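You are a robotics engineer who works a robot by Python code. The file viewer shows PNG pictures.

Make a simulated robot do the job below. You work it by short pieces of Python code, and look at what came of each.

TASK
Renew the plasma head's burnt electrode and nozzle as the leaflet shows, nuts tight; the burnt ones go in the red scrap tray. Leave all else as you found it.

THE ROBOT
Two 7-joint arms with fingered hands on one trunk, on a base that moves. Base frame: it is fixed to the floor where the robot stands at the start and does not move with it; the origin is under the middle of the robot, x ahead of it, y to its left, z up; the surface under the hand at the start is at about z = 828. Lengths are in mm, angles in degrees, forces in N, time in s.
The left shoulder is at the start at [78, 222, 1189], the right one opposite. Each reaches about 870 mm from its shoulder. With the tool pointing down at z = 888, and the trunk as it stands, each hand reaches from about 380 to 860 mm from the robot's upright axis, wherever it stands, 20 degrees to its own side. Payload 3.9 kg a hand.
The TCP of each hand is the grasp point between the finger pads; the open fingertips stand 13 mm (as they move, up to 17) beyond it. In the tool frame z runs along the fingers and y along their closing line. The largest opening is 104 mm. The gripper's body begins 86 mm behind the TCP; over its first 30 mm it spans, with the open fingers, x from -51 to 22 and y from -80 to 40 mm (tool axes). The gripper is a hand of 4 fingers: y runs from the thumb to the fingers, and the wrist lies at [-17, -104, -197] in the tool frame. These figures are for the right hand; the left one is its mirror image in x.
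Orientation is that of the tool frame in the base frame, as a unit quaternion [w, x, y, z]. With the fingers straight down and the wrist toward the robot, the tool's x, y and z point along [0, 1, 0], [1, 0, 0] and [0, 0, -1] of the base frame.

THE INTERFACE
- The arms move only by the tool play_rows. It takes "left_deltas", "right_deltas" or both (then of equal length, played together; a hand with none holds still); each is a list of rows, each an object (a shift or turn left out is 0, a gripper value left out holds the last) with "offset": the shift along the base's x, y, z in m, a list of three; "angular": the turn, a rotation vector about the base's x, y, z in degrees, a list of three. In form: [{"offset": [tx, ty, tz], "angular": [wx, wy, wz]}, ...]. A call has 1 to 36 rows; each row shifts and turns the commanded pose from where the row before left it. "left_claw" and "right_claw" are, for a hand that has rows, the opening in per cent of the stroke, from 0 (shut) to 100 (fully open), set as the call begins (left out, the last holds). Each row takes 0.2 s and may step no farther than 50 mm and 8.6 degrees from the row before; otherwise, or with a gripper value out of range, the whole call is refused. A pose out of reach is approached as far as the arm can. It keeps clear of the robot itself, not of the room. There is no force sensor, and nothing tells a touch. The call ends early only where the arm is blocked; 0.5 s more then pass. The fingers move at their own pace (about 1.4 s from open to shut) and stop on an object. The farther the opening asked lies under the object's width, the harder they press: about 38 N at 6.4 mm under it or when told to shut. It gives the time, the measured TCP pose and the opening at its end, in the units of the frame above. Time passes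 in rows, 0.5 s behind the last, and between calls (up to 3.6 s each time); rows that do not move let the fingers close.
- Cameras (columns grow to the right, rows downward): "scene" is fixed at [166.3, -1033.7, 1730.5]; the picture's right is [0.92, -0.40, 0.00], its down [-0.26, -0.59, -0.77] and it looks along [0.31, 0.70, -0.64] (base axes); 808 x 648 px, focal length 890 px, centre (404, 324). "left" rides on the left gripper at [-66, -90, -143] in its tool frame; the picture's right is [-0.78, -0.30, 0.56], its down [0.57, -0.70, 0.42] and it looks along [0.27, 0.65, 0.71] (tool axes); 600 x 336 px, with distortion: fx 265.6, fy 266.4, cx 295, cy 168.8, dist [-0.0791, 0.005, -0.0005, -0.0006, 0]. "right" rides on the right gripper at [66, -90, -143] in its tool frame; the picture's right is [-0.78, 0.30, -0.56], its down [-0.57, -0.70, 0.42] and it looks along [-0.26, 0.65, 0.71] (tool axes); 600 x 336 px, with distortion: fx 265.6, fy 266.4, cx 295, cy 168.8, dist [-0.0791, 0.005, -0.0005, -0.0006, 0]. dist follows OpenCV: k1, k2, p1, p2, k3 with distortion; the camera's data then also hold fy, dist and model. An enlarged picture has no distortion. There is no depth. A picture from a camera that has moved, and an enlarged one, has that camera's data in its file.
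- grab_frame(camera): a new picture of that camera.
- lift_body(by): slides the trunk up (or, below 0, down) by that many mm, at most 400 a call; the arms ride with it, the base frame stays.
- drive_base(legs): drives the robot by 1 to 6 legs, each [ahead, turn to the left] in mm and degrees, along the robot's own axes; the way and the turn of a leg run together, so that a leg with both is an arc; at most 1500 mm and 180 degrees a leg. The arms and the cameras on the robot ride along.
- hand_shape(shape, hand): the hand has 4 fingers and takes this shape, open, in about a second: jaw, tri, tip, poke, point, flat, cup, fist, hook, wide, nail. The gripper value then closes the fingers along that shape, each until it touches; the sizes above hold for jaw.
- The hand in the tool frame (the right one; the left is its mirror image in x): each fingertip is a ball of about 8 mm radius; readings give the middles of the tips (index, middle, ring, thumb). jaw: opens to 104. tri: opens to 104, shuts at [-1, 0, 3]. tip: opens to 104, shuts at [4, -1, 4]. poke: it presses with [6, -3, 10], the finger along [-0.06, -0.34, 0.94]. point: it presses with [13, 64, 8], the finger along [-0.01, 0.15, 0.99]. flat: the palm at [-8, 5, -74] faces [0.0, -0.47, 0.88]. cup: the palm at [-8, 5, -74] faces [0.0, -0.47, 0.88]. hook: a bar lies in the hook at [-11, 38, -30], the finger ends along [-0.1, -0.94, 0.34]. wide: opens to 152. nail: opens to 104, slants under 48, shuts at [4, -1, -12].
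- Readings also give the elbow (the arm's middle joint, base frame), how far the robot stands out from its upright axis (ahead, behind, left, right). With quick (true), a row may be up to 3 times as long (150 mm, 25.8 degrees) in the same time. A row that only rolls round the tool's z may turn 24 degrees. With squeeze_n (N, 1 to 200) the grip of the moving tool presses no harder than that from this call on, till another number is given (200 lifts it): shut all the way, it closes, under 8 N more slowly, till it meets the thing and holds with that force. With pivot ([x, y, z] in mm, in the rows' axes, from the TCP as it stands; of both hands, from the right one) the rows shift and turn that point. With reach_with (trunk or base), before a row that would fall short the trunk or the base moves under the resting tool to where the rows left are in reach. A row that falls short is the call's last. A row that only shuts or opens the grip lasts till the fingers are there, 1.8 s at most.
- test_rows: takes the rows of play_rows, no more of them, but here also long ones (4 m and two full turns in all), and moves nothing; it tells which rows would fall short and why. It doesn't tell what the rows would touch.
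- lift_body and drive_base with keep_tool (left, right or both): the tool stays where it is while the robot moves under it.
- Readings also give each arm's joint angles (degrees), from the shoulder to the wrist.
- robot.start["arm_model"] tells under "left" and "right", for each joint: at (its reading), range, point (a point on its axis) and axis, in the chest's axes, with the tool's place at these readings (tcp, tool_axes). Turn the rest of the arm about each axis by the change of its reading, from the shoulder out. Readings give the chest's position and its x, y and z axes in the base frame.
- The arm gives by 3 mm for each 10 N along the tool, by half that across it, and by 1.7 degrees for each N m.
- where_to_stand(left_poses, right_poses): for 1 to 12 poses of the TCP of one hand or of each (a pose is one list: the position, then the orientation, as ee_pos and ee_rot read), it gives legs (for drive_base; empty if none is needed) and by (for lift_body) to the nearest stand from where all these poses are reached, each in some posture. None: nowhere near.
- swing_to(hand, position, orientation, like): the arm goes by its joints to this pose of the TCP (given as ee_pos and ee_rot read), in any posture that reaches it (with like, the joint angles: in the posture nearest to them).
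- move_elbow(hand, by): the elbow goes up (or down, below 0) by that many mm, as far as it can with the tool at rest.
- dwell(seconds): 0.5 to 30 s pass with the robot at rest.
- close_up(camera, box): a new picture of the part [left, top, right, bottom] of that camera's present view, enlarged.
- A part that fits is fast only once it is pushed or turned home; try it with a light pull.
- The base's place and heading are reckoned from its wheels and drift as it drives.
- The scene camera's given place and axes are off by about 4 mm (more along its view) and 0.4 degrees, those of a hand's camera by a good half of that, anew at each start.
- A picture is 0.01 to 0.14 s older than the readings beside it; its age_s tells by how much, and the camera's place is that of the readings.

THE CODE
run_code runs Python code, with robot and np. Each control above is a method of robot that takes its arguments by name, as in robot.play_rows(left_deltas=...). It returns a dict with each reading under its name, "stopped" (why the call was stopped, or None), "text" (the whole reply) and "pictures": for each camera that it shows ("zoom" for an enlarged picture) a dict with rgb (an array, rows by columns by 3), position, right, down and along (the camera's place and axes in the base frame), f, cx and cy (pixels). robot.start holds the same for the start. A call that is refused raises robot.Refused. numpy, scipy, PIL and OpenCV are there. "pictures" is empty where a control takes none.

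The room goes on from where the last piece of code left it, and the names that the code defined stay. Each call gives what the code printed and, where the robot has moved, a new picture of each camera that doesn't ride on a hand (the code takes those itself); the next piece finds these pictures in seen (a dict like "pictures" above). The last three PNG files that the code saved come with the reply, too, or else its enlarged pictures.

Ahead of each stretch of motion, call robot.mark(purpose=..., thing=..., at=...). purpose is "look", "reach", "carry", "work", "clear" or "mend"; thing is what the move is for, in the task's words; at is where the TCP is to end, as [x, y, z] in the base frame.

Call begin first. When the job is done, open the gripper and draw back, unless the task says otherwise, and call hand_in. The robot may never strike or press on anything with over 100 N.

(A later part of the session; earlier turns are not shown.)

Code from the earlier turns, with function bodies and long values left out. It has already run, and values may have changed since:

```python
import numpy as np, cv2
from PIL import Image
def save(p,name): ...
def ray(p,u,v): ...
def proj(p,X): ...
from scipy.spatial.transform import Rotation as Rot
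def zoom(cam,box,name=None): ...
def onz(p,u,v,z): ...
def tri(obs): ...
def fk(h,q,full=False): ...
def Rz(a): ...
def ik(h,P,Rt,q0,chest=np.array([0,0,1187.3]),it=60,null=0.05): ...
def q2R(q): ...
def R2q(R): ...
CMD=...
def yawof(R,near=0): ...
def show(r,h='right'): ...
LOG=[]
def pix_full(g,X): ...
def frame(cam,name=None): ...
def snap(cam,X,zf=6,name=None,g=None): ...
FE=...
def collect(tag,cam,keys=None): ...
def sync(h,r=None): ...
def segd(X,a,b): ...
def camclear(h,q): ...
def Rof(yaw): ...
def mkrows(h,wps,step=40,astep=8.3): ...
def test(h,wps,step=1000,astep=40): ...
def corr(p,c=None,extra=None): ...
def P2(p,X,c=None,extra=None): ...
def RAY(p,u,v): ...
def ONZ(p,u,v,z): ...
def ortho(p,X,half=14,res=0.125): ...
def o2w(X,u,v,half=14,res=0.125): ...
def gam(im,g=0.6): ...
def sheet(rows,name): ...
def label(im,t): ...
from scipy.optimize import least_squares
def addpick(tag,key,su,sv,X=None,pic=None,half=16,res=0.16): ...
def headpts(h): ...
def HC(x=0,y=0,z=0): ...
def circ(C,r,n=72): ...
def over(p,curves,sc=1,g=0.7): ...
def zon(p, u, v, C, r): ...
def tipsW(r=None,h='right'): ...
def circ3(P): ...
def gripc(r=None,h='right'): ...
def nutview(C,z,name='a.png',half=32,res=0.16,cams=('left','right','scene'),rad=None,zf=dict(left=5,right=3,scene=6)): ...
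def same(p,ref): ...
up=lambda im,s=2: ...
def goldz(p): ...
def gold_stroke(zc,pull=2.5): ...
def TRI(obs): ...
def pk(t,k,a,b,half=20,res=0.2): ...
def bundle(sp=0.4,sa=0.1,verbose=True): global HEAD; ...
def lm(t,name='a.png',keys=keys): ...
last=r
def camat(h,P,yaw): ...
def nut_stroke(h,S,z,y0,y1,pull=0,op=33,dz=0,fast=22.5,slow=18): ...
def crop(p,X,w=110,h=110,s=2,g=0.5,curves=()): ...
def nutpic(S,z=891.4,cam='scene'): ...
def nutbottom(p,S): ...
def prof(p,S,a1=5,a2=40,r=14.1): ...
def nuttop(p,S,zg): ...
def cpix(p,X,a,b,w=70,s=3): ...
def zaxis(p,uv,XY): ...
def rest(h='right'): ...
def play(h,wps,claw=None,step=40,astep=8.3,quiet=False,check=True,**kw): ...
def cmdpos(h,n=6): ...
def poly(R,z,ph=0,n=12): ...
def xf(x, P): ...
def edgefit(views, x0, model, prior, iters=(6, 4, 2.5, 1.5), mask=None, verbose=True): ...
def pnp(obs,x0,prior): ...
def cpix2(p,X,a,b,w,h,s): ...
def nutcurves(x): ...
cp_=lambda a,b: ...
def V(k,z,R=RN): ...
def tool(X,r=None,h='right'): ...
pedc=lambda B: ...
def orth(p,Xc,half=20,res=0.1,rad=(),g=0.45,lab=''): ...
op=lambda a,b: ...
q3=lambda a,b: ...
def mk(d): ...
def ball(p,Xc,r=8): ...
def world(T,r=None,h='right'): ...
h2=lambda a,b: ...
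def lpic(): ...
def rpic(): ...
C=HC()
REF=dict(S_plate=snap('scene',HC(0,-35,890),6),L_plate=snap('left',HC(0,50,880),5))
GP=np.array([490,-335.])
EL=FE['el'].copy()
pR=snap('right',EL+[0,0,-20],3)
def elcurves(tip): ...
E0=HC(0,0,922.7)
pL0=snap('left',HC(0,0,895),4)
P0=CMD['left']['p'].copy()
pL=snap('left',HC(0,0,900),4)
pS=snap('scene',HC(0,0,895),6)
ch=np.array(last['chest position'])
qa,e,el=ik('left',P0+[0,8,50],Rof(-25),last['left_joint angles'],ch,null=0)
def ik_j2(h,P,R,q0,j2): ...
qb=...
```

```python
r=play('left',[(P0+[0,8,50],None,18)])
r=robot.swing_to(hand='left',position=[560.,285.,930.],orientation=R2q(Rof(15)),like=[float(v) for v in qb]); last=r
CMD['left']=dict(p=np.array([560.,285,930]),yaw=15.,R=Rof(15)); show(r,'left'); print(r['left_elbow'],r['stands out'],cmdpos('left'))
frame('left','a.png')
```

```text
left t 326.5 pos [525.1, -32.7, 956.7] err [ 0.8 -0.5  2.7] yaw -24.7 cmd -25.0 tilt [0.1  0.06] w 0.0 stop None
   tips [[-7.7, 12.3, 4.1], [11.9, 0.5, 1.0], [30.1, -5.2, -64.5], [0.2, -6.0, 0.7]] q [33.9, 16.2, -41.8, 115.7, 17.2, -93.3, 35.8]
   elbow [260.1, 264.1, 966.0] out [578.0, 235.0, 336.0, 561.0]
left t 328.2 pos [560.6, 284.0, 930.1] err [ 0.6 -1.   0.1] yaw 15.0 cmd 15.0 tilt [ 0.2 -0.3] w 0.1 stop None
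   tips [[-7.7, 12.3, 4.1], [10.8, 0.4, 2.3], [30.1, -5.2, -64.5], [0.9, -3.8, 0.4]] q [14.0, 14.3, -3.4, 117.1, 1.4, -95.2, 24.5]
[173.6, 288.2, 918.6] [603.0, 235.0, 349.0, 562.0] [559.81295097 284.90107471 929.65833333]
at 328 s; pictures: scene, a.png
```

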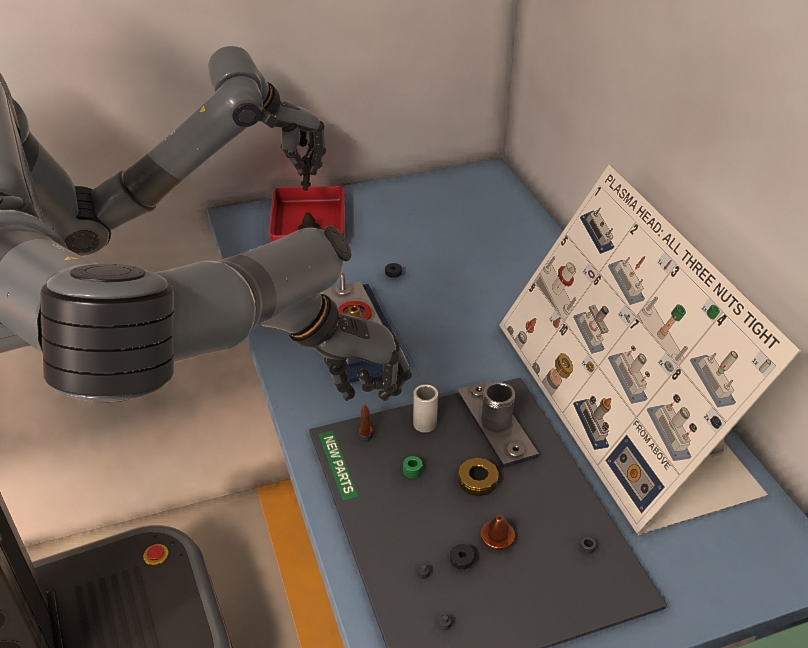

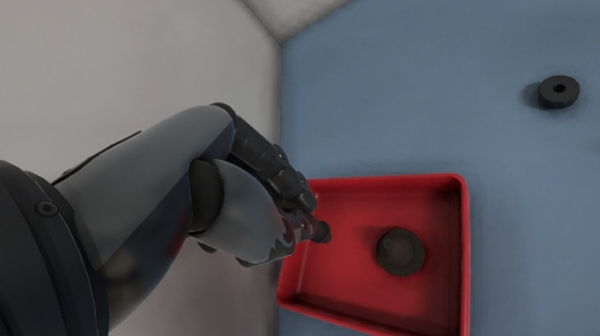

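```python
r=play('left',[([550,298,880],None,26),([550,298,868],None,12)])
assert r['stands out'][2]<400
robot.mark(purpose='clear',thing='burnt electrode',at=[535,160,965])
r=play('left',[(None,None),(None,None),([550,295,915],None,47)],claw=38)
frame('left','a.png')
```

```text
left t 329.5 pos [549.3, 298.3, 868.6] err [-0.7  0.3  0.6] yaw 14.8 cmd 15.0 tilt [0.16 0.02] w 0.1 stop None
   tips [[-8.4, 11.6, 5.5], [10.5, -1.5, -1.2], [30.1, -5.2, -64.5], [1.3, -3.2, 0.8]] q [6.1, 13.8, -4.0, 115.0, 0.2, -85.2, 23.9]
   elbow [131.7, 286.5, 910.8] out [592.0, 235.0, 353.0, 562.0]
left t 331.8 pos [550.0, 294.5, 915.4] err [ 0.  -0.5  0.4] yaw 14.8 cmd 15.0 tilt [0.16 0.02] w 41.1 stop None
   tips [[-8.9, 24.0, 2.7], [10.7, 30.7, 4.9], [29.7, -6.9, -53.4], [-0.2, -28.4, 3.0]] q [10.8, 14.4, -2.8, 118.2, 1.5, -93.1, 23.5]
   elbow [157.9, 288.6, 916.8] out [614.0, 235.0, 351.0, 562.0]
at 332 s; pictures: scene, a.png
```

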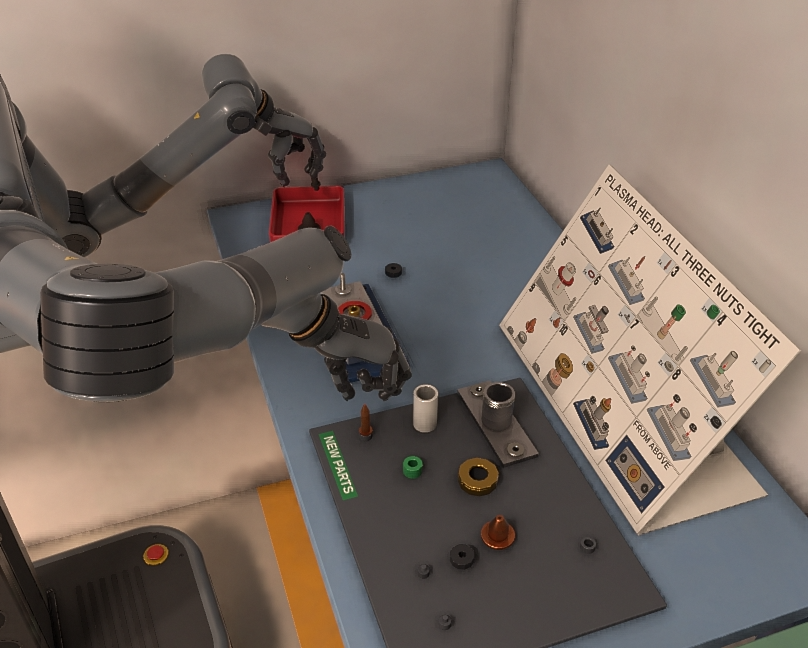

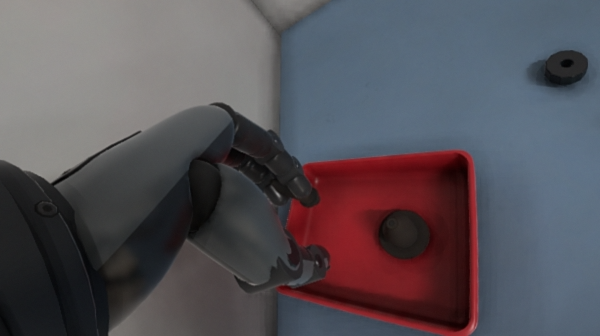

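```python
p=zoom('left',[200,100,400,310]); Image.fromarray(up(gam(p['rgb'],0.5))).save('a.png')
p=zoom('scene',[245,130,379,240]); Image.fromarray(gam(p['rgb'],0.5)).save('b.png')
```

```text
at 334 s; pictures: a.png, b.png
```

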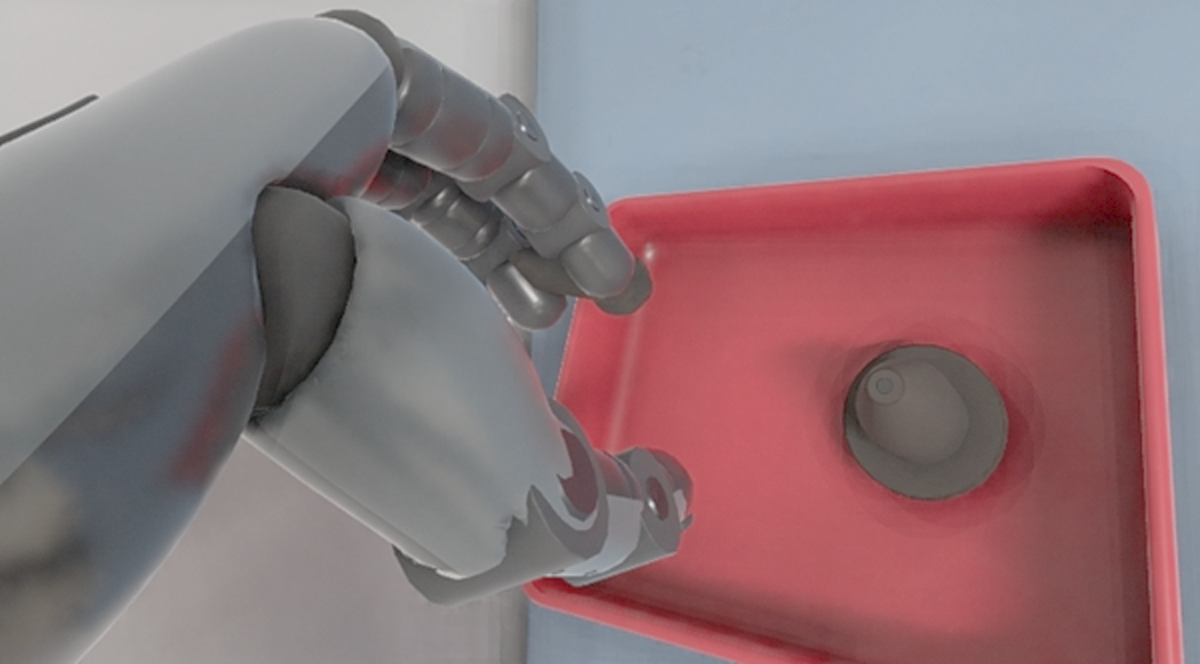

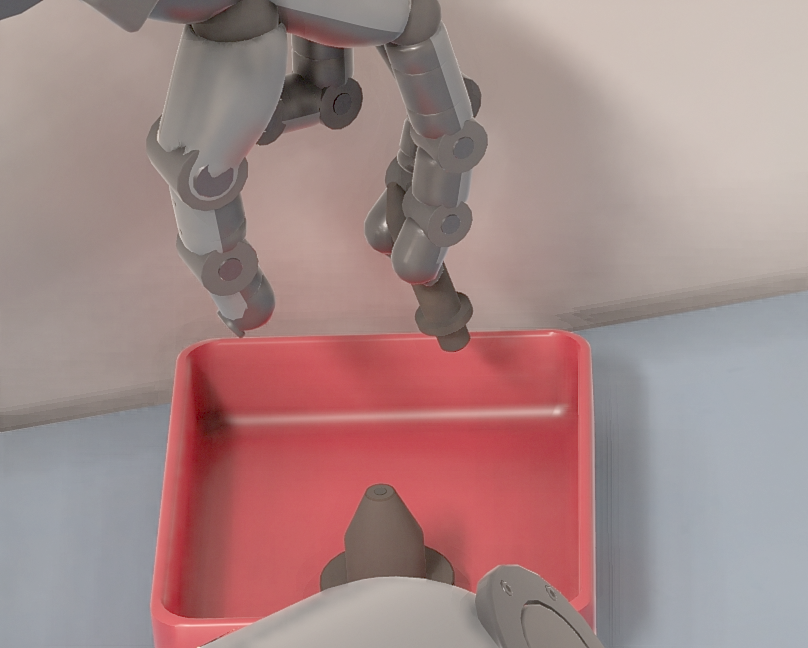

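```python
robot.mark(purpose='mend',thing='burnt electrode wedged between two fingers',at=[533,293,880])
r=play('left',[([533,293,880],None,20)])
r=robot.hand_shape(shape='tip',hand='left'); last=r; show(r,'left')
p=zoom('left',[200,100,450,330]); Image.fromarray(up(gam(p['rgb'],0.5))).save('a.png')
p=zoom('scene',[245,140,379,250]); Image.fromarray(gam(p['rgb'],0.5)).save('b.png')
```

```text
left t 334.9 pos [533.6, 290.5, 881.4] err [ 0.6 -2.5  1.4] yaw 14.9 cmd 15.0 tilt [ 0.09 -0.07] w 39.7 stop None
   tips [[-8.8, 26.4, 3.8], [11.5, 29.4, 5.0], [29.7, -6.9, -53.4], [-0.2, -28.4, 3.0]] q [4.9, 13.2, -4.7, 119.1, -0.7, -88.3, 24.1]
   elbow [125.6, 284.6, 905.1] out [597.0, 235.0, 346.0, 562.0]
left t 335.8 pos [535.4, 291.0, 882.0] err [ 2.4 -2.   2. ] yaw 14.9 cmd 15.0 tilt [0.16 0.02] w 95.7 stop None
   tips [[-12.0, 57.3, 3.8], [10.9, -3.0, -41.3], [29.7, -6.9, -53.4], [-0.3, -58.4, 2.1]] q [4.9, 13.2, -4.6, 119.1, -0.7, -88.3, 24.0]
at 337 s; pictures: scene, a.png, b.png
```

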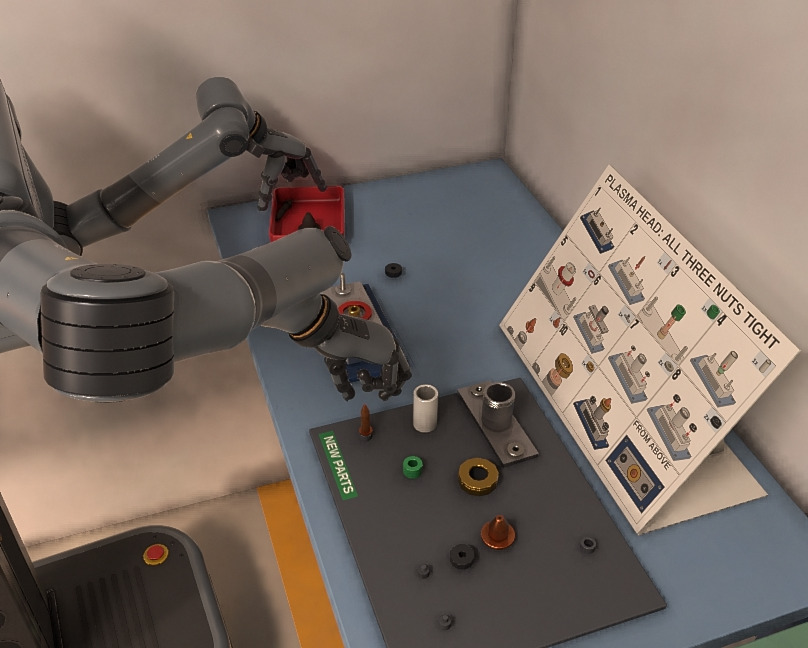

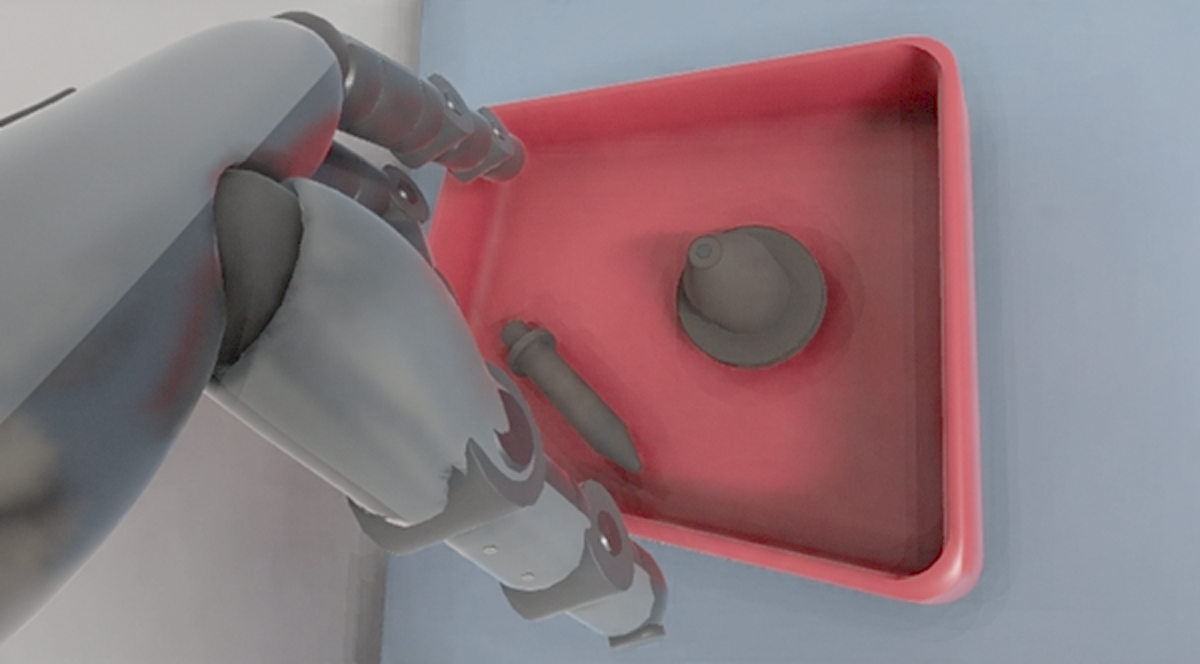

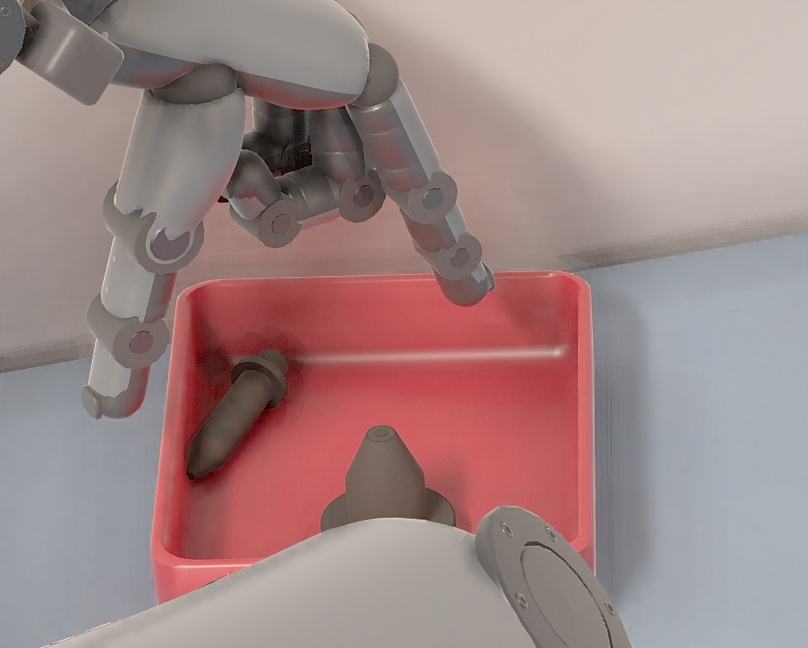

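```python
for P,yw in [([535,150,965],-18),([545,150,920],-28),([560,150,900],-35)]:
    gq=camat('left',P,yw); print(P,yw,gq['position'].round(),[pix_full(gq,X)[0].round().tolist() for X in (HC(0,0,870),HC(0,0,935),HC(0,60,895),HC(0,-60,895))])
qb=ik_j2('left',np.array([545,150,930.]),Rof(-28),[17.1,16.0,-12.9,125.9,18.1,-99.0,11.4],17); print(qb.round(1))
r=play('left',[([535,285,915],None,36)],claw=45)
qa=np.array(last['left_joint angles'])
for s in np.linspace(0,1,5):
    P,Rt,pts,_=fk('left',qa+(qb-qa)*s,True); print('  ',(P+ch).round(),np.degrees(Rt[:2,2]).round(1),'elbow',(pts[3]+ch).round())
```

```text
[535, 150, 965] -18 [ 430.  115. 1109.] [[499.0, 98.0], [498.0, 43.0], [449.0, 131.0], [544.0, 30.0]]
[545, 150, 920] -28 [ 436.  134. 1064.] [[471.0, 55.0], [461.0, -14.0], [426.0, 92.0], [503.0, -21.0]]
[560, 150, 900] -35 [ 449.  147. 1044.] [[459.0, 34.0], [445.0, -43.0], [421.0, 70.0], [482.0, -44.0]]
[ 16.1  17.  -13.2 121.   24.6 -92.6   2.5]
left t 339.6 pos [537.4, 287.0, 915.7] err [2.4 2.  0.7] yaw 14.9 cmd 15.0 tilt [ 0.25 -0.05] w 61.8 stop None
   tips [[-10.0, 38.6, 4.0], [10.6, -3.8, -44.6], [29.7, -6.9, -53.4], [0.4, -37.0, 4.0]] q [8.6, 13.4, -4.1, 121.4, -0.1, -94.2, 24.0]
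   elbow [148.0, 284.9, 912.6] out [596.0, 235.0, 346.0, 561.0]
   [535. 285. 917.] [ 0.1 -0.1] elbow [146. 285. 913.]
   [543. 250. 920.] [-0.3 -0.3] elbow [155. 287. 916.]
   [547. 216. 923.] [-0.5 -0.3] elbow [165. 290. 920.]
   [548. 182. 927.] [-0.4 -0.1] elbow [175. 292. 924.]
   [545. 150. 930.] [0. 0.] elbow [184. 294. 928.]
at 340 s; pictures: scene
```

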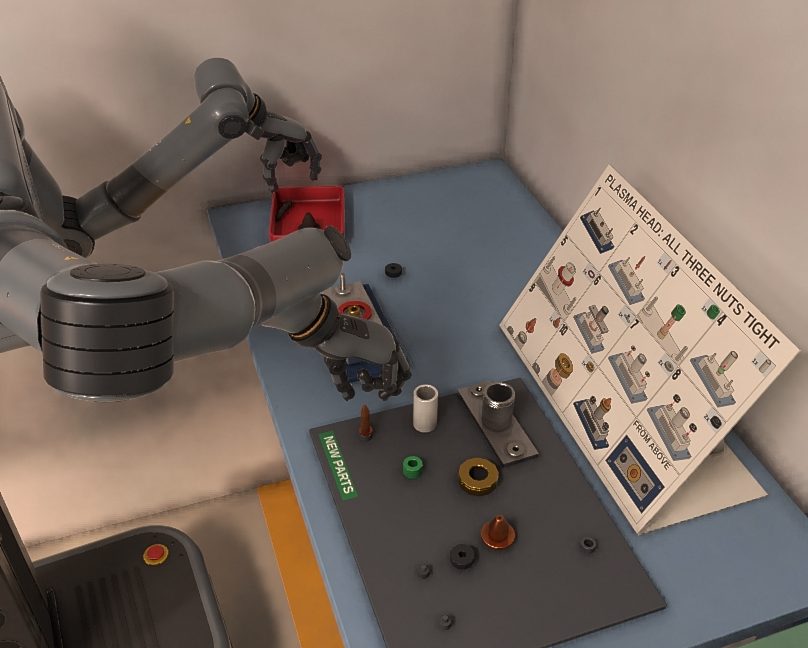

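```python
LP=np.array([540,150,950.]); qb=ik_j2('left',LP,Rof(-13),qb,17)
robot.mark(purpose='clear',thing='burnt electrode',at=[540,150,950])
r=robot.swing_to(hand='left',position=list(map(float,LP)),orientation=R2q(Rof(-13)),like=[float(v) for v in qb]); last=r
CMD['left']=dict(p=LP.copy(),yaw=-13.,R=Rof(-13)); show(r,'left'); print(r['left_elbow'],r['stands out'])
robot.mark(purpose='reach',thing='new electrode',at=[454.5,-254.3,860.5])
r=play('right',[([454.5,-254.3,880],None,19),([454.5,-254.3,860.3],None,10)])
pR=snap('right',EL+[0,0,-30],4); pS=snap('scene',EL+[0,0,-30],6)
W=tipsW(); print(W.round(1))
sheet([[crop(pS,EL+[0,0,-30],150,150,2,curves=elcurves(EL)+[ball(pS,w) for w in W[[1,3]]]),crop(pR,EL+[0,0,-30],200,150,2,curves=elcurves(EL)+[ball(pR,w) for w in W[[0,1,3]]])]],'a.png')
frame('left','b.png')
```

```text
left t 341.2 pos [545.4, 158.3, 948.8] err [ 5.4  8.3 -1.2] yaw -10.2 cmd -13.0 tilt [0.82 0.09] w 43.8 stop stopped (left hand): the arm was blocked; the commanded pose is now the measured one
   tips [[-9.0, 30.0, 5.9], [10.6, -3.8, -44.6], [29.7, -6.9, -53.4], [-0.3, -32.0, 2.9]] q [19.2, 33.0, -22.8, 125.5, 22.9, -90.6, 32.6]
[191.9, 364.3, 961.1] [597.0, 235.0, 438.0, 562.0]
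right t 342.8 pos [456.5, -256.6, 860.6] err [ 2.  -2.3  0.3] yaw -11.9 cmd -12.0 tilt [0.34 0.13] w 25.6 stop None
   tips [[8.9, 23.1, 4.5], [-11.3, 21.5, 3.6], [-30.4, -7.0, -54.3], [-0.2, -23.1, 3.2]] q [91.2, 89.1, -113.5, 128.6, -139.0, 51.0, -86.4]
   elbow [205.3, -472.2, 1274.7] out [597.0, 235.0, 438.0, 554.0]
[[ 481.  -252.7  856.3]
 [ 475.2 -272.1  857.1]
 [ 443.  -285.   914.8]
 [ 433.9 -252.   857.3]]
at 343 s; pictures: scene, a.png, b.png
```

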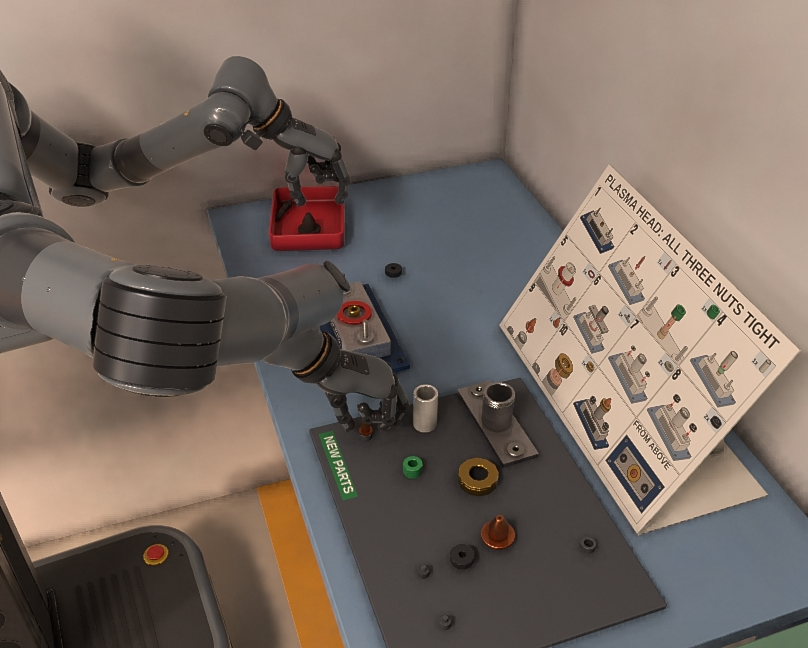

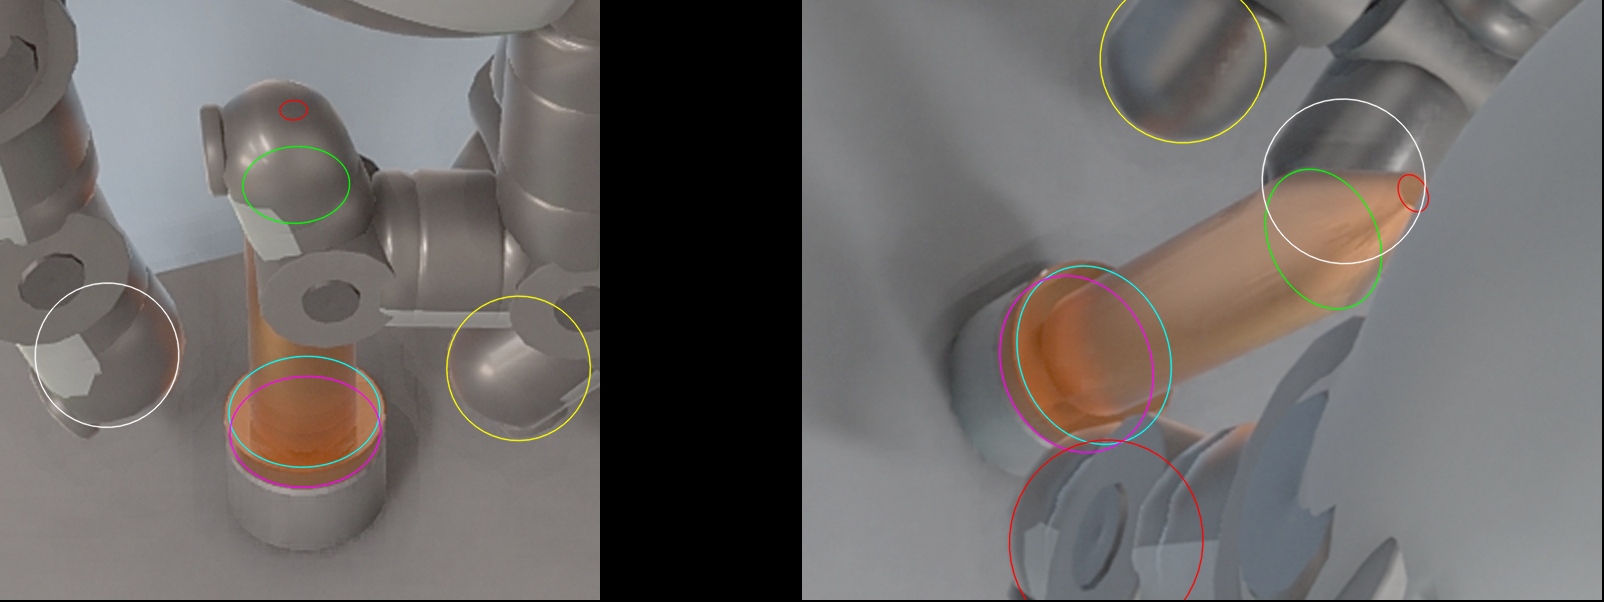

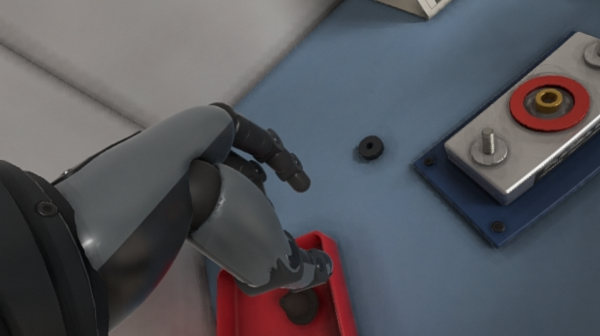

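```python
robot.mark(purpose='mend',thing='left elbow away from the wall',at=[545,158,949])
r=robot.move_elbow(hand='left',by=-28); last=r; print(r['left_elbow'],r['left_joint angles'],r['stands out'],r['left_ee_pos'],r['stopped'])
sync('left'); CMD['left']['p']=cmdpos('left')
robot.mark(purpose='reach',thing='new electrode',at=[454.5,-254.3,860.5])
r=play('right',[([452.9,-252.3,860.3],None)])
print(tool(EL).round(1))
r=play('right',[(None,None),(None,None),(None,None)],claw=0,squeeze_n=6)
pR=snap('right',EL+[0,0,-30],4); pS=snap('scene',EL+[0,0,-30],6)
sheet([[crop(pS,EL+[0,0,-30],150,150,2,curves=elcurves(EL)),crop(pR,EL+[0,0,-30],200,150,2,curves=elcurves(EL))]],'a.png')
```

```text
[189.9, 323.6, 938.8] [17.5, 23.2, -18.9, 124.3, 16.7, -94.1, 24.8] [597.0, 235.0, 392.0, 554.0] [545.1, 157.9, 948.8] None
right t 344.0 pos [456.9, -252.8, 861.1] err [ 4.  -0.5  0.8] yaw -12.0 cmd -12.0 tilt [0.34 0.13] w 25.6 stop None
   tips [[8.9, 23.1, 4.5], [-11.3, 21.5, 3.6], [-30.4, -7.0, -54.3], [-0.2, -23.1, 3.2]] q [91.2, 88.6, -113.2, 128.8, -139.0, 51.6, -85.9]
   elbow [209.6, -474.0, 1275.5] out [597.0, 235.0, 393.0, 553.0]
[ -3.1  -0.4 -29.6]
right t 345.9 pos [456.9, -252.8, 861.2] err [ 4.  -0.5  0.9] yaw -12.0 cmd -12.0 tilt [0.34 0.13] w 3.3 stop None
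   tips [[6.9, 7.0, 3.4], [-11.3, 10.9, 3.9], [-29.6, -5.9, -59.7], [-0.1, -11.3, 2.8]] q [91.2, 88.6, -113.2, 128.8, -139.0, 51.7, -85.9]
   elbow [209.6, -474.0, 1275.5] out [597.0, 235.0, 393.0, 553.0]
at 346 s; pictures: scene, a.png
```

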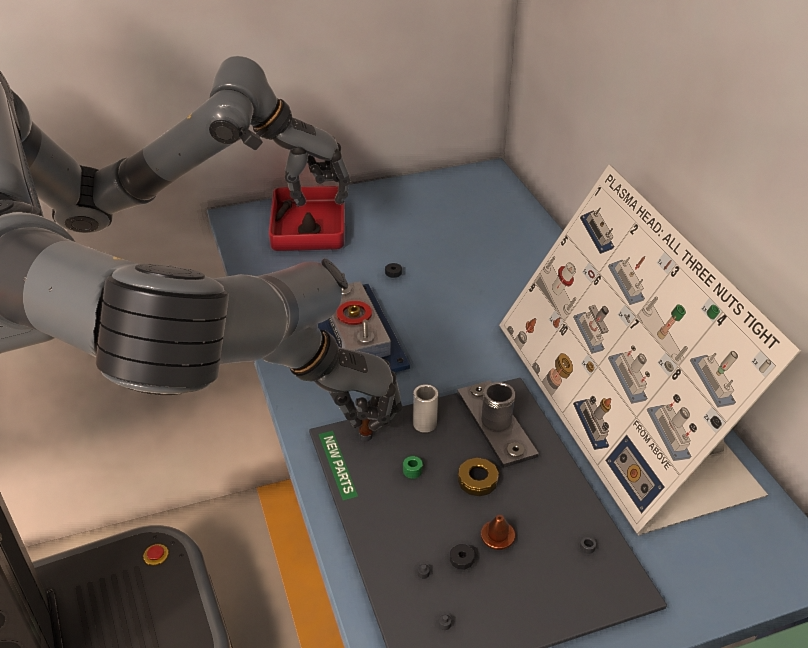

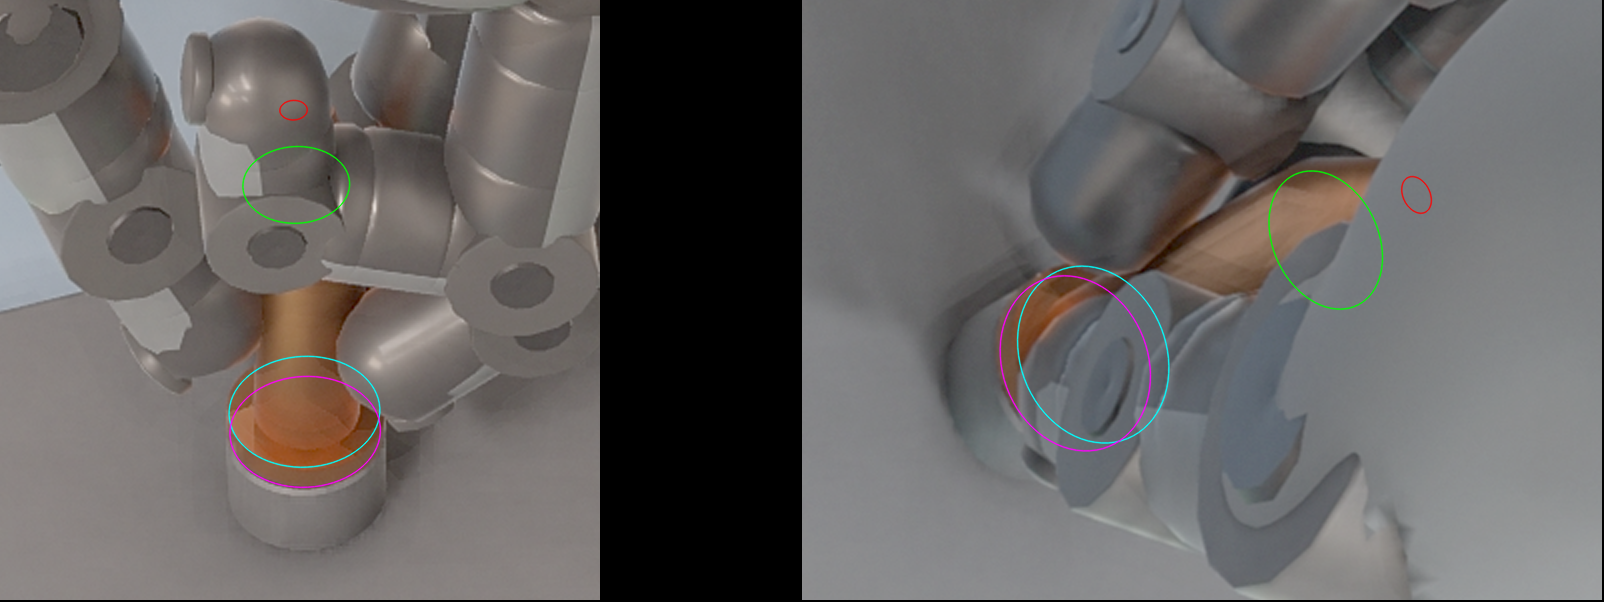

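```python
def Rof2(yaw,tilt): return Rot.from_rotvec(np.radians([tilt[0],tilt[1],0])).as_matrix()@Rof(yaw)
def rows_to(h,wps,step=40,astep=8.3):
    # wps: (pos,yaw,step,astep,tilt)
    rows=[];p=np.array(CMD[h]['p'],float);y=CMD[h]['yaw'];R=CMD[h]['R']; tl=np.array(CMD[h].get('tilt',[0,0]),float)
    res=Rot.from_matrix(R@Rof2(y,tl).T).as_rotvec()
    for w in wps:
        w=tuple(w)+(None,)*(5-len(w))
        P=p.copy() if w[0] is None else np.array(w[0],float);Y=y if w[1] is None else w[1]; st=w[2] or step; ast=w[3] or astep; T=tl if w[4] is None else np.array(w[4],float)
        d=P-p; a=Y-y; n=max(1,int(np.ceil(max(np.linalg.norm(d)/st,np.hypot(a,np.linalg.norm(T-tl))/ast)-1e-9)))
        for i in range(n):
            s=(i+1)/n; Rn=Rot.from_rotvec(res*(1-s)).as_matrix()@Rof2(y+a*s,tl+(T-tl)*s)
            ang=np.degrees(Rot.from_matrix(Rn@R.T).as_rotvec()); ang[np.abs(ang)<1e-7]=0; R=Rn
            rows.append({'offset':[float(v) for v in d/n/1000],'angular':[float(v) for v in ang]})
        res=np.zeros(3);p=P;y=Y;tl=T
    return rows,p,y,tl
def play(h,wps,claw=None,step=40,astep=8.3,quiet=False,**kw):
    global last
    rows,p,y,tl=rows_to(h,wps,step,astep); assert len(rows)<=36,len(rows)
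    t=robot.test_rows(**{h+'_deltas':rows})
    if 'every row is in reach' not in t['text']:
        print(t['text']); raise RuntimeError('out of reach; nothing moved')
    a={h+'_deltas':rows}
    if claw is not None: a[h+'_claw']=float(claw)
    r=robot.play_rows(**a,**kw)
    CMD[h].update(p=p,yaw=y,tilt=tl,R=Rof2(y,tl)); last=r; LOG.append({k:v for k,v in r.items() if k!='pictures'})
    if not quiet or r['stopped']: show(r,h); print('   elbow',r[h+'_elbow'],'out',r['stands out'])
    if r['stopped'] or 'out of reach' in r['text']:
        print(r['text']); sync(h,r); CMD[h]['tilt']=np.zeros(2); raise RuntimeError('stopped')
    return r
def test(h,wps,step=1000,astep=40):
    rows=rows_to(h,wps,step,astep)[0]; r=robot.test_rows(**{h+'_deltas':rows}); print(len(rows),r['text']); return r
robot.mark(purpose='carry',thing='new electrode',at=[523.8,-38,893])
P0=CMD['right']['p'].copy()
r=play('right',[(P0+[1.5,0,14],None,3.5),([458,-245,915],None,21),([490,-150,945],-9,36),([C[0]-3,C[1]-10,940],-5,36),([C[0],C[1]+3,912],-5,11)])
X=HC(0,0,885)
pS=snap('scene',X,6); pL=snap('left',X,5); pR=snap('right',X,4)
sock=lambda:[circ(HC(0,0,870.7),5.3),circ(HC(0,0,870.3),8.8)]
sheet([[crop(pS,X,100,150,2.5 and 3,curves=sock()),crop(pL,X,130,150,3,curves=sock())]],'a.png'); sheet([[crop(pR,X,200,150,3,curves=sock())]],'b.png')
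```

```text
right t 349.6 pos [525.9, -38.8, 912.9] err [ 2.1 -1.1  0.9] yaw -5.1 cmd -5.0 tilt [0.01 0.16] w 5.0 stop None
   tips [[6.9, 7.0, 3.4], [-10.7, 10.6, 3.0], [-29.9, -5.2, -64.7], [0.0, -10.6, 2.0]] q [99.1, 50.3, -101.0, 107.9, -120.5, 63.0, -84.2]
   elbow [344.6, -334.2, 1280.9] out [597.0, 235.0, 393.0, 406.0]
at 350 s; pictures: scene, a.png, b.png
```

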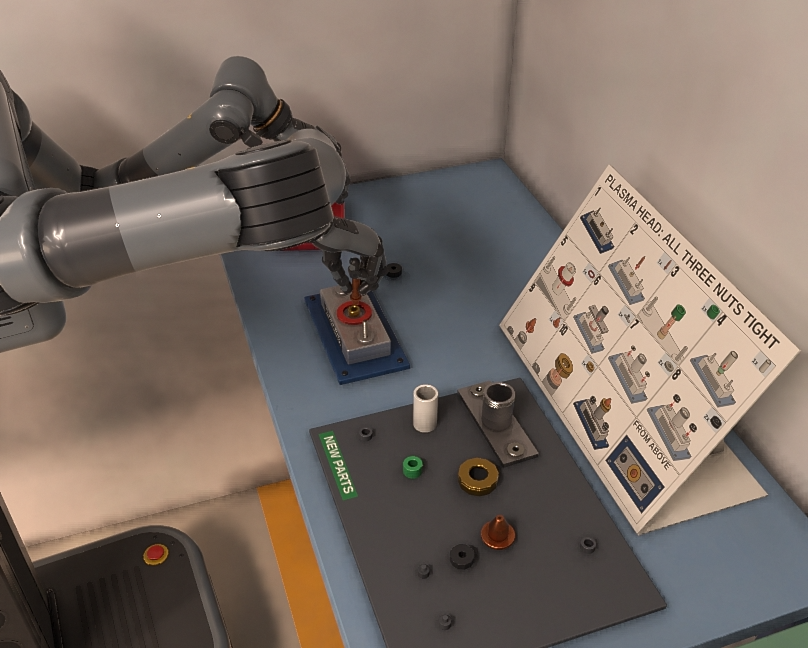

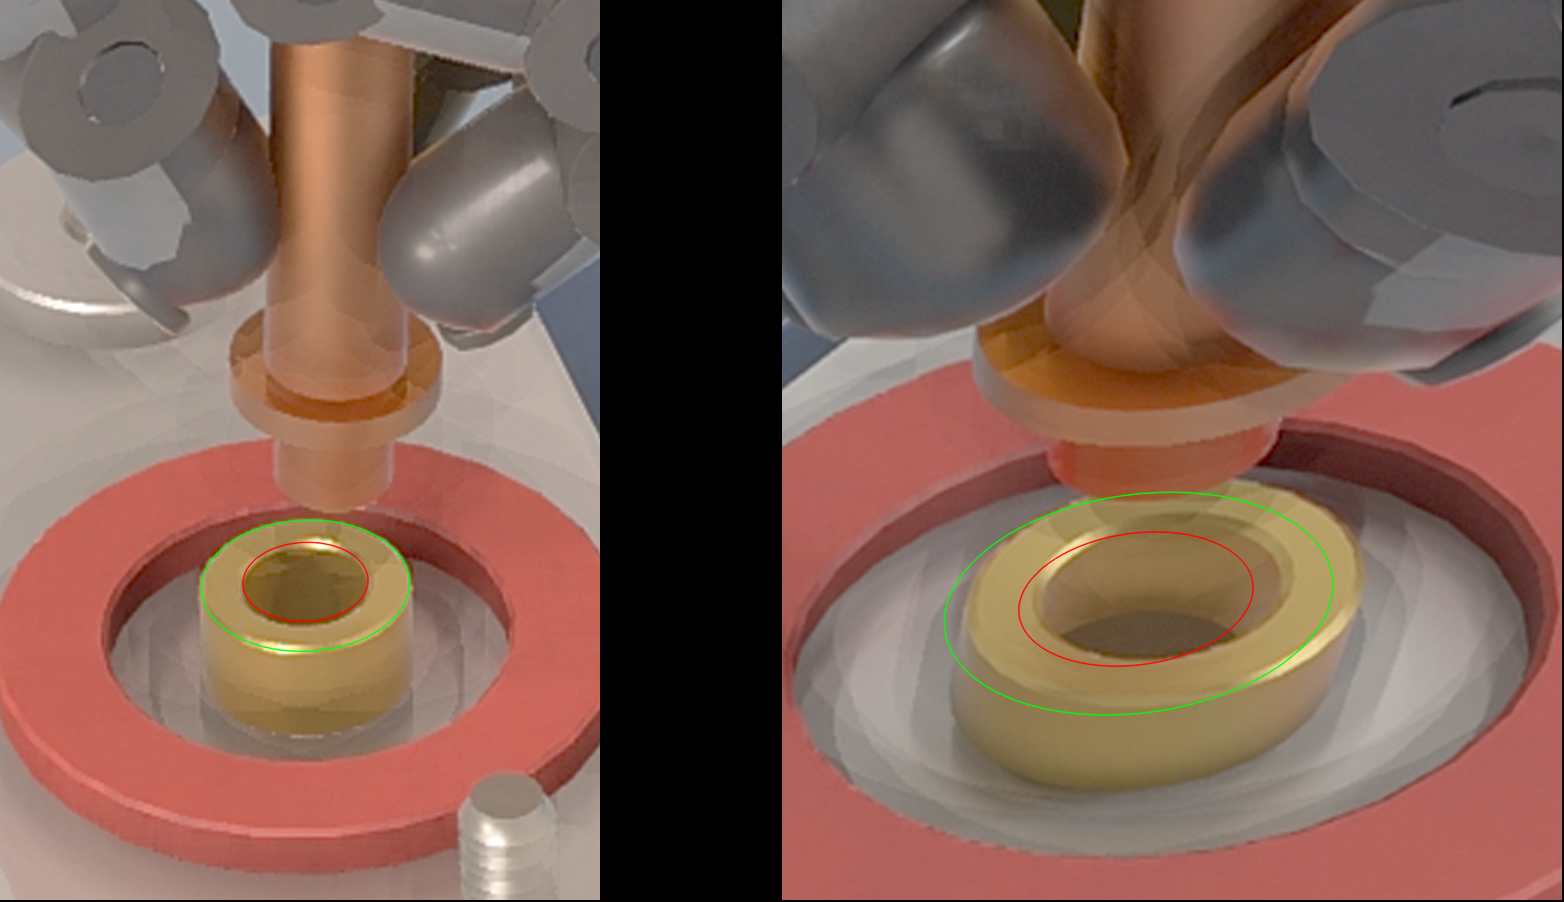

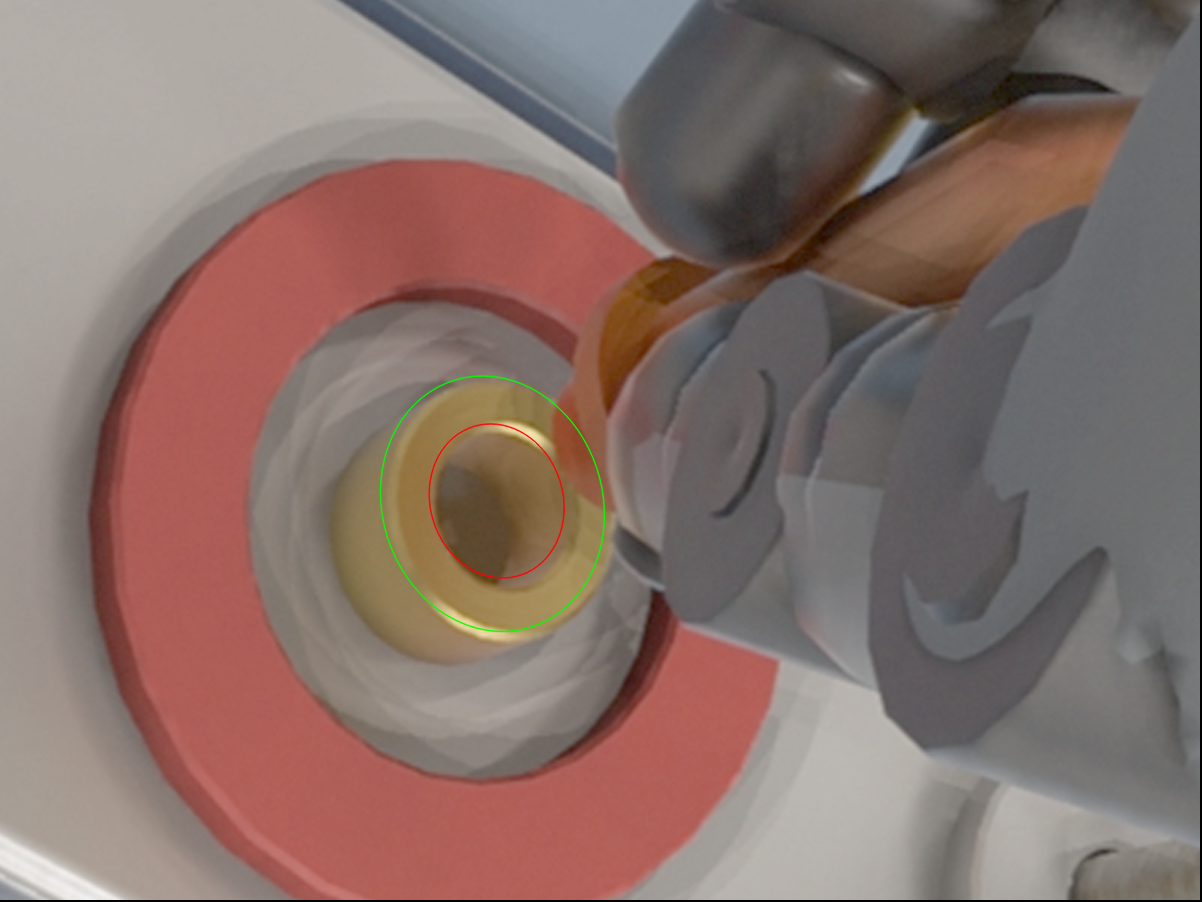

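```python
def shifted(p,du,dv):
    q=dict(p); q['cx']=p['cx']+du; q['cy']=p['cy']+dv; return q
def revfit(picks,x0,prior,verbose=True):
    # x: origin xyz, tilt about x,y (deg), then extra shape numbers; picks: (pic,uv,kind,r,z) r,z may be functions of x
    rays=[RAY(p,*uv) for p,uv,*_ in picks]
    def f(x):
        a=Rot.from_rotvec(np.radians([x[3],x[4],0])).apply([0,0,1.]); A=x[:3]; r=[]
        for (o,d),(p,uv,kind,rr,zz) in zip(rays,picks):
            rr=rr(x) if callable(rr) else rr; zz=zz(x) if callable(zz) else zz
            if kind=='cyl':
                n=np.cross(d,a); r.append(abs((o-A)@n)/np.linalg.norm(n)-rr)
            elif kind=='pt':
                r+=list(np.cross(d,A+a*zz-o))
            else:
                c=A+a*zz; t=(c-o)@a/(d@a); Q=o+t*d-c; u=Q/np.linalg.norm(Q); tg=np.cross(a,u); n=np.cross(d,tg); n/=np.linalg.norm(n)
                r.append((np.linalg.norm(Q)-rr)*abs(n@u))
        return np.r_[np.array(r)/0.15,(x-x0)/prior]
    s=least_squares(f,np.array(x0,float),loss='soft_l1'); sd=np.sqrt(np.diag(np.linalg.inv(s.jac.T@s.jac)))
    if verbose: print('fit',np.round(s.x,2).tolist(),'sd',sd.round(2).tolist(),'\n res',(s.fun[:-len(x0)]*0.15).round(1).tolist())
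    return s.x
def rc(x,r,z):
    Rm=Rot.from_rotvec(np.radians([x[3],x[4],0])); return x[:3]+Rm.apply(circ([0,0,z],r))
def picker(p,X,w,h,s,off=(0,0),reg=(0,0)):
    q=shifted(p,reg[0]/s,reg[1]/s)
    return q,lambda kind,r,z,pts:[(q,cpix2(p,X,a-off[0],b-off[1],w,h,s),kind,r,z) for a,b in pts]
qS,fS=picker(pS,X,100,150,3,reg=(1,1)); qL,fL=picker(pL,X,130,150,3,(782,0),(26,-13)); qR,fR=picker(pR,X,200,150,3,reg=(9,5))
Ls=lambda x:x[5]; Lc=lambda x:x[5]+x[6]
pk_=fS('cyl',5,0,[(274,450),(274,470),(394,450),(393,470)])+fS('c',4.8,0.2,[(335,513),(300,503),(370,500)])+fS('c',9,Lc,[(231,358),(442,360),(337,419),(280,406),(395,404)])+fS('c',9,Ls,[(337,444),(280,432),(395,428)])+fS('cyl',6,0,[(271,60),(413,60),(266,330),(407,335)])
pk_+=fL('cyl',5,0,[(1048,455),(1278,430)])+fL('c',4.8,0.2,[(1160,499),(1100,494),(1230,480)])+fL('c',9,Lc,[(975,345),(1150,409),(1050,398),(1260,392)])+fL('c',9,Ls,[(1150,443),(1050,432),(1260,424)])+fL('cyl',6,0,[(1085,20),(1047,315)])
pk_+=fR('c',9,Lc,[(600,360),(620,296),(665,259)])+fR('c',9,Ls,[(574,370),(590,310)])+fR('c',4.8,.2,[(555,420),(568,470)])+fR('cyl',6,0,[(850,210),(1000,112)])
xe=revfit(pk_,np.r_[C[0]+2,C[1],881,0,2,8,3],np.array([9,9,9,9,9,2,1]))
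print('stem rel socket',(xe[:3]-HC(0,0,870.7)).round(2))
```

```text
fit [526.2, -41.76, 882.28, 0.62, 2.51, 10.35, 2.87] sd [0.07, 0.1, 0.12, 0.31, 0.21, 0.22, 0.23] 
 res [-0.0, -0.0, 0.1, 0.1, 0.3, 0.0, -0.1, -0.3, 0.0, 0.0, -0.2, -0.3, -0.2, -0.3, -0.5, -0.4, 0.1, -0.2, 0.0, -0.0, 0.0, 0.1, -0.1, 0.2, 0.3, 0.2, 0.2, 0.3, 0.2, 0.2, 0.3, -0.1, -0.1, -0.1, -0.4, -0.5, 0.1, 0.0, -0.2, -0.3, -0.7, -0.2]
stem rel socket [ 2.43 -1.07 11.58]
at 350 s; pictures: none, as the robot has not moved
```

```python
r=play('right',[(CMD['right']['p']+[-3.8,1.4,-9.3],None,3.5,None,(-0.6,-2.5))])
X=HC(0,0,880)
pS=snap('scene',X,6); pL=snap('left',X,5)
xp=np.r_[HC(0,0,873),0,0]
elc=lambda x:[rc(x,5,0.2),rc(x,9,10.3),rc(x,9,13.2)]
sheet([[crop(pS,X,100,110,3,curves=sock()+elc(xp)),crop(shifted(pL,26/3,-13/3),X,130,110,3,curves=sock()+elc(xp))]],'a.png')
```

```text
right t 350.4 pos [521.9, -36.2, 902.8] err [1.9 0.1 0.1] yaw -5.0 cmd -5.0 tilt [ 2.58 -0.44] w 5.0 stop None
   tips [[6.9, 7.0, 3.4], [-10.7, 10.6, 3.0], [-29.9, -5.2, -64.7], [0.0, -10.6, 2.0]] q [98.7, 48.7, -101.8, 109.6, -125.3, 64.7, -79.6]
   elbow [349.4, -325.4, 1281.8] out [597.0, 235.0, 393.0, 399.0]
at 350 s; pictures: scene, a.png
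```

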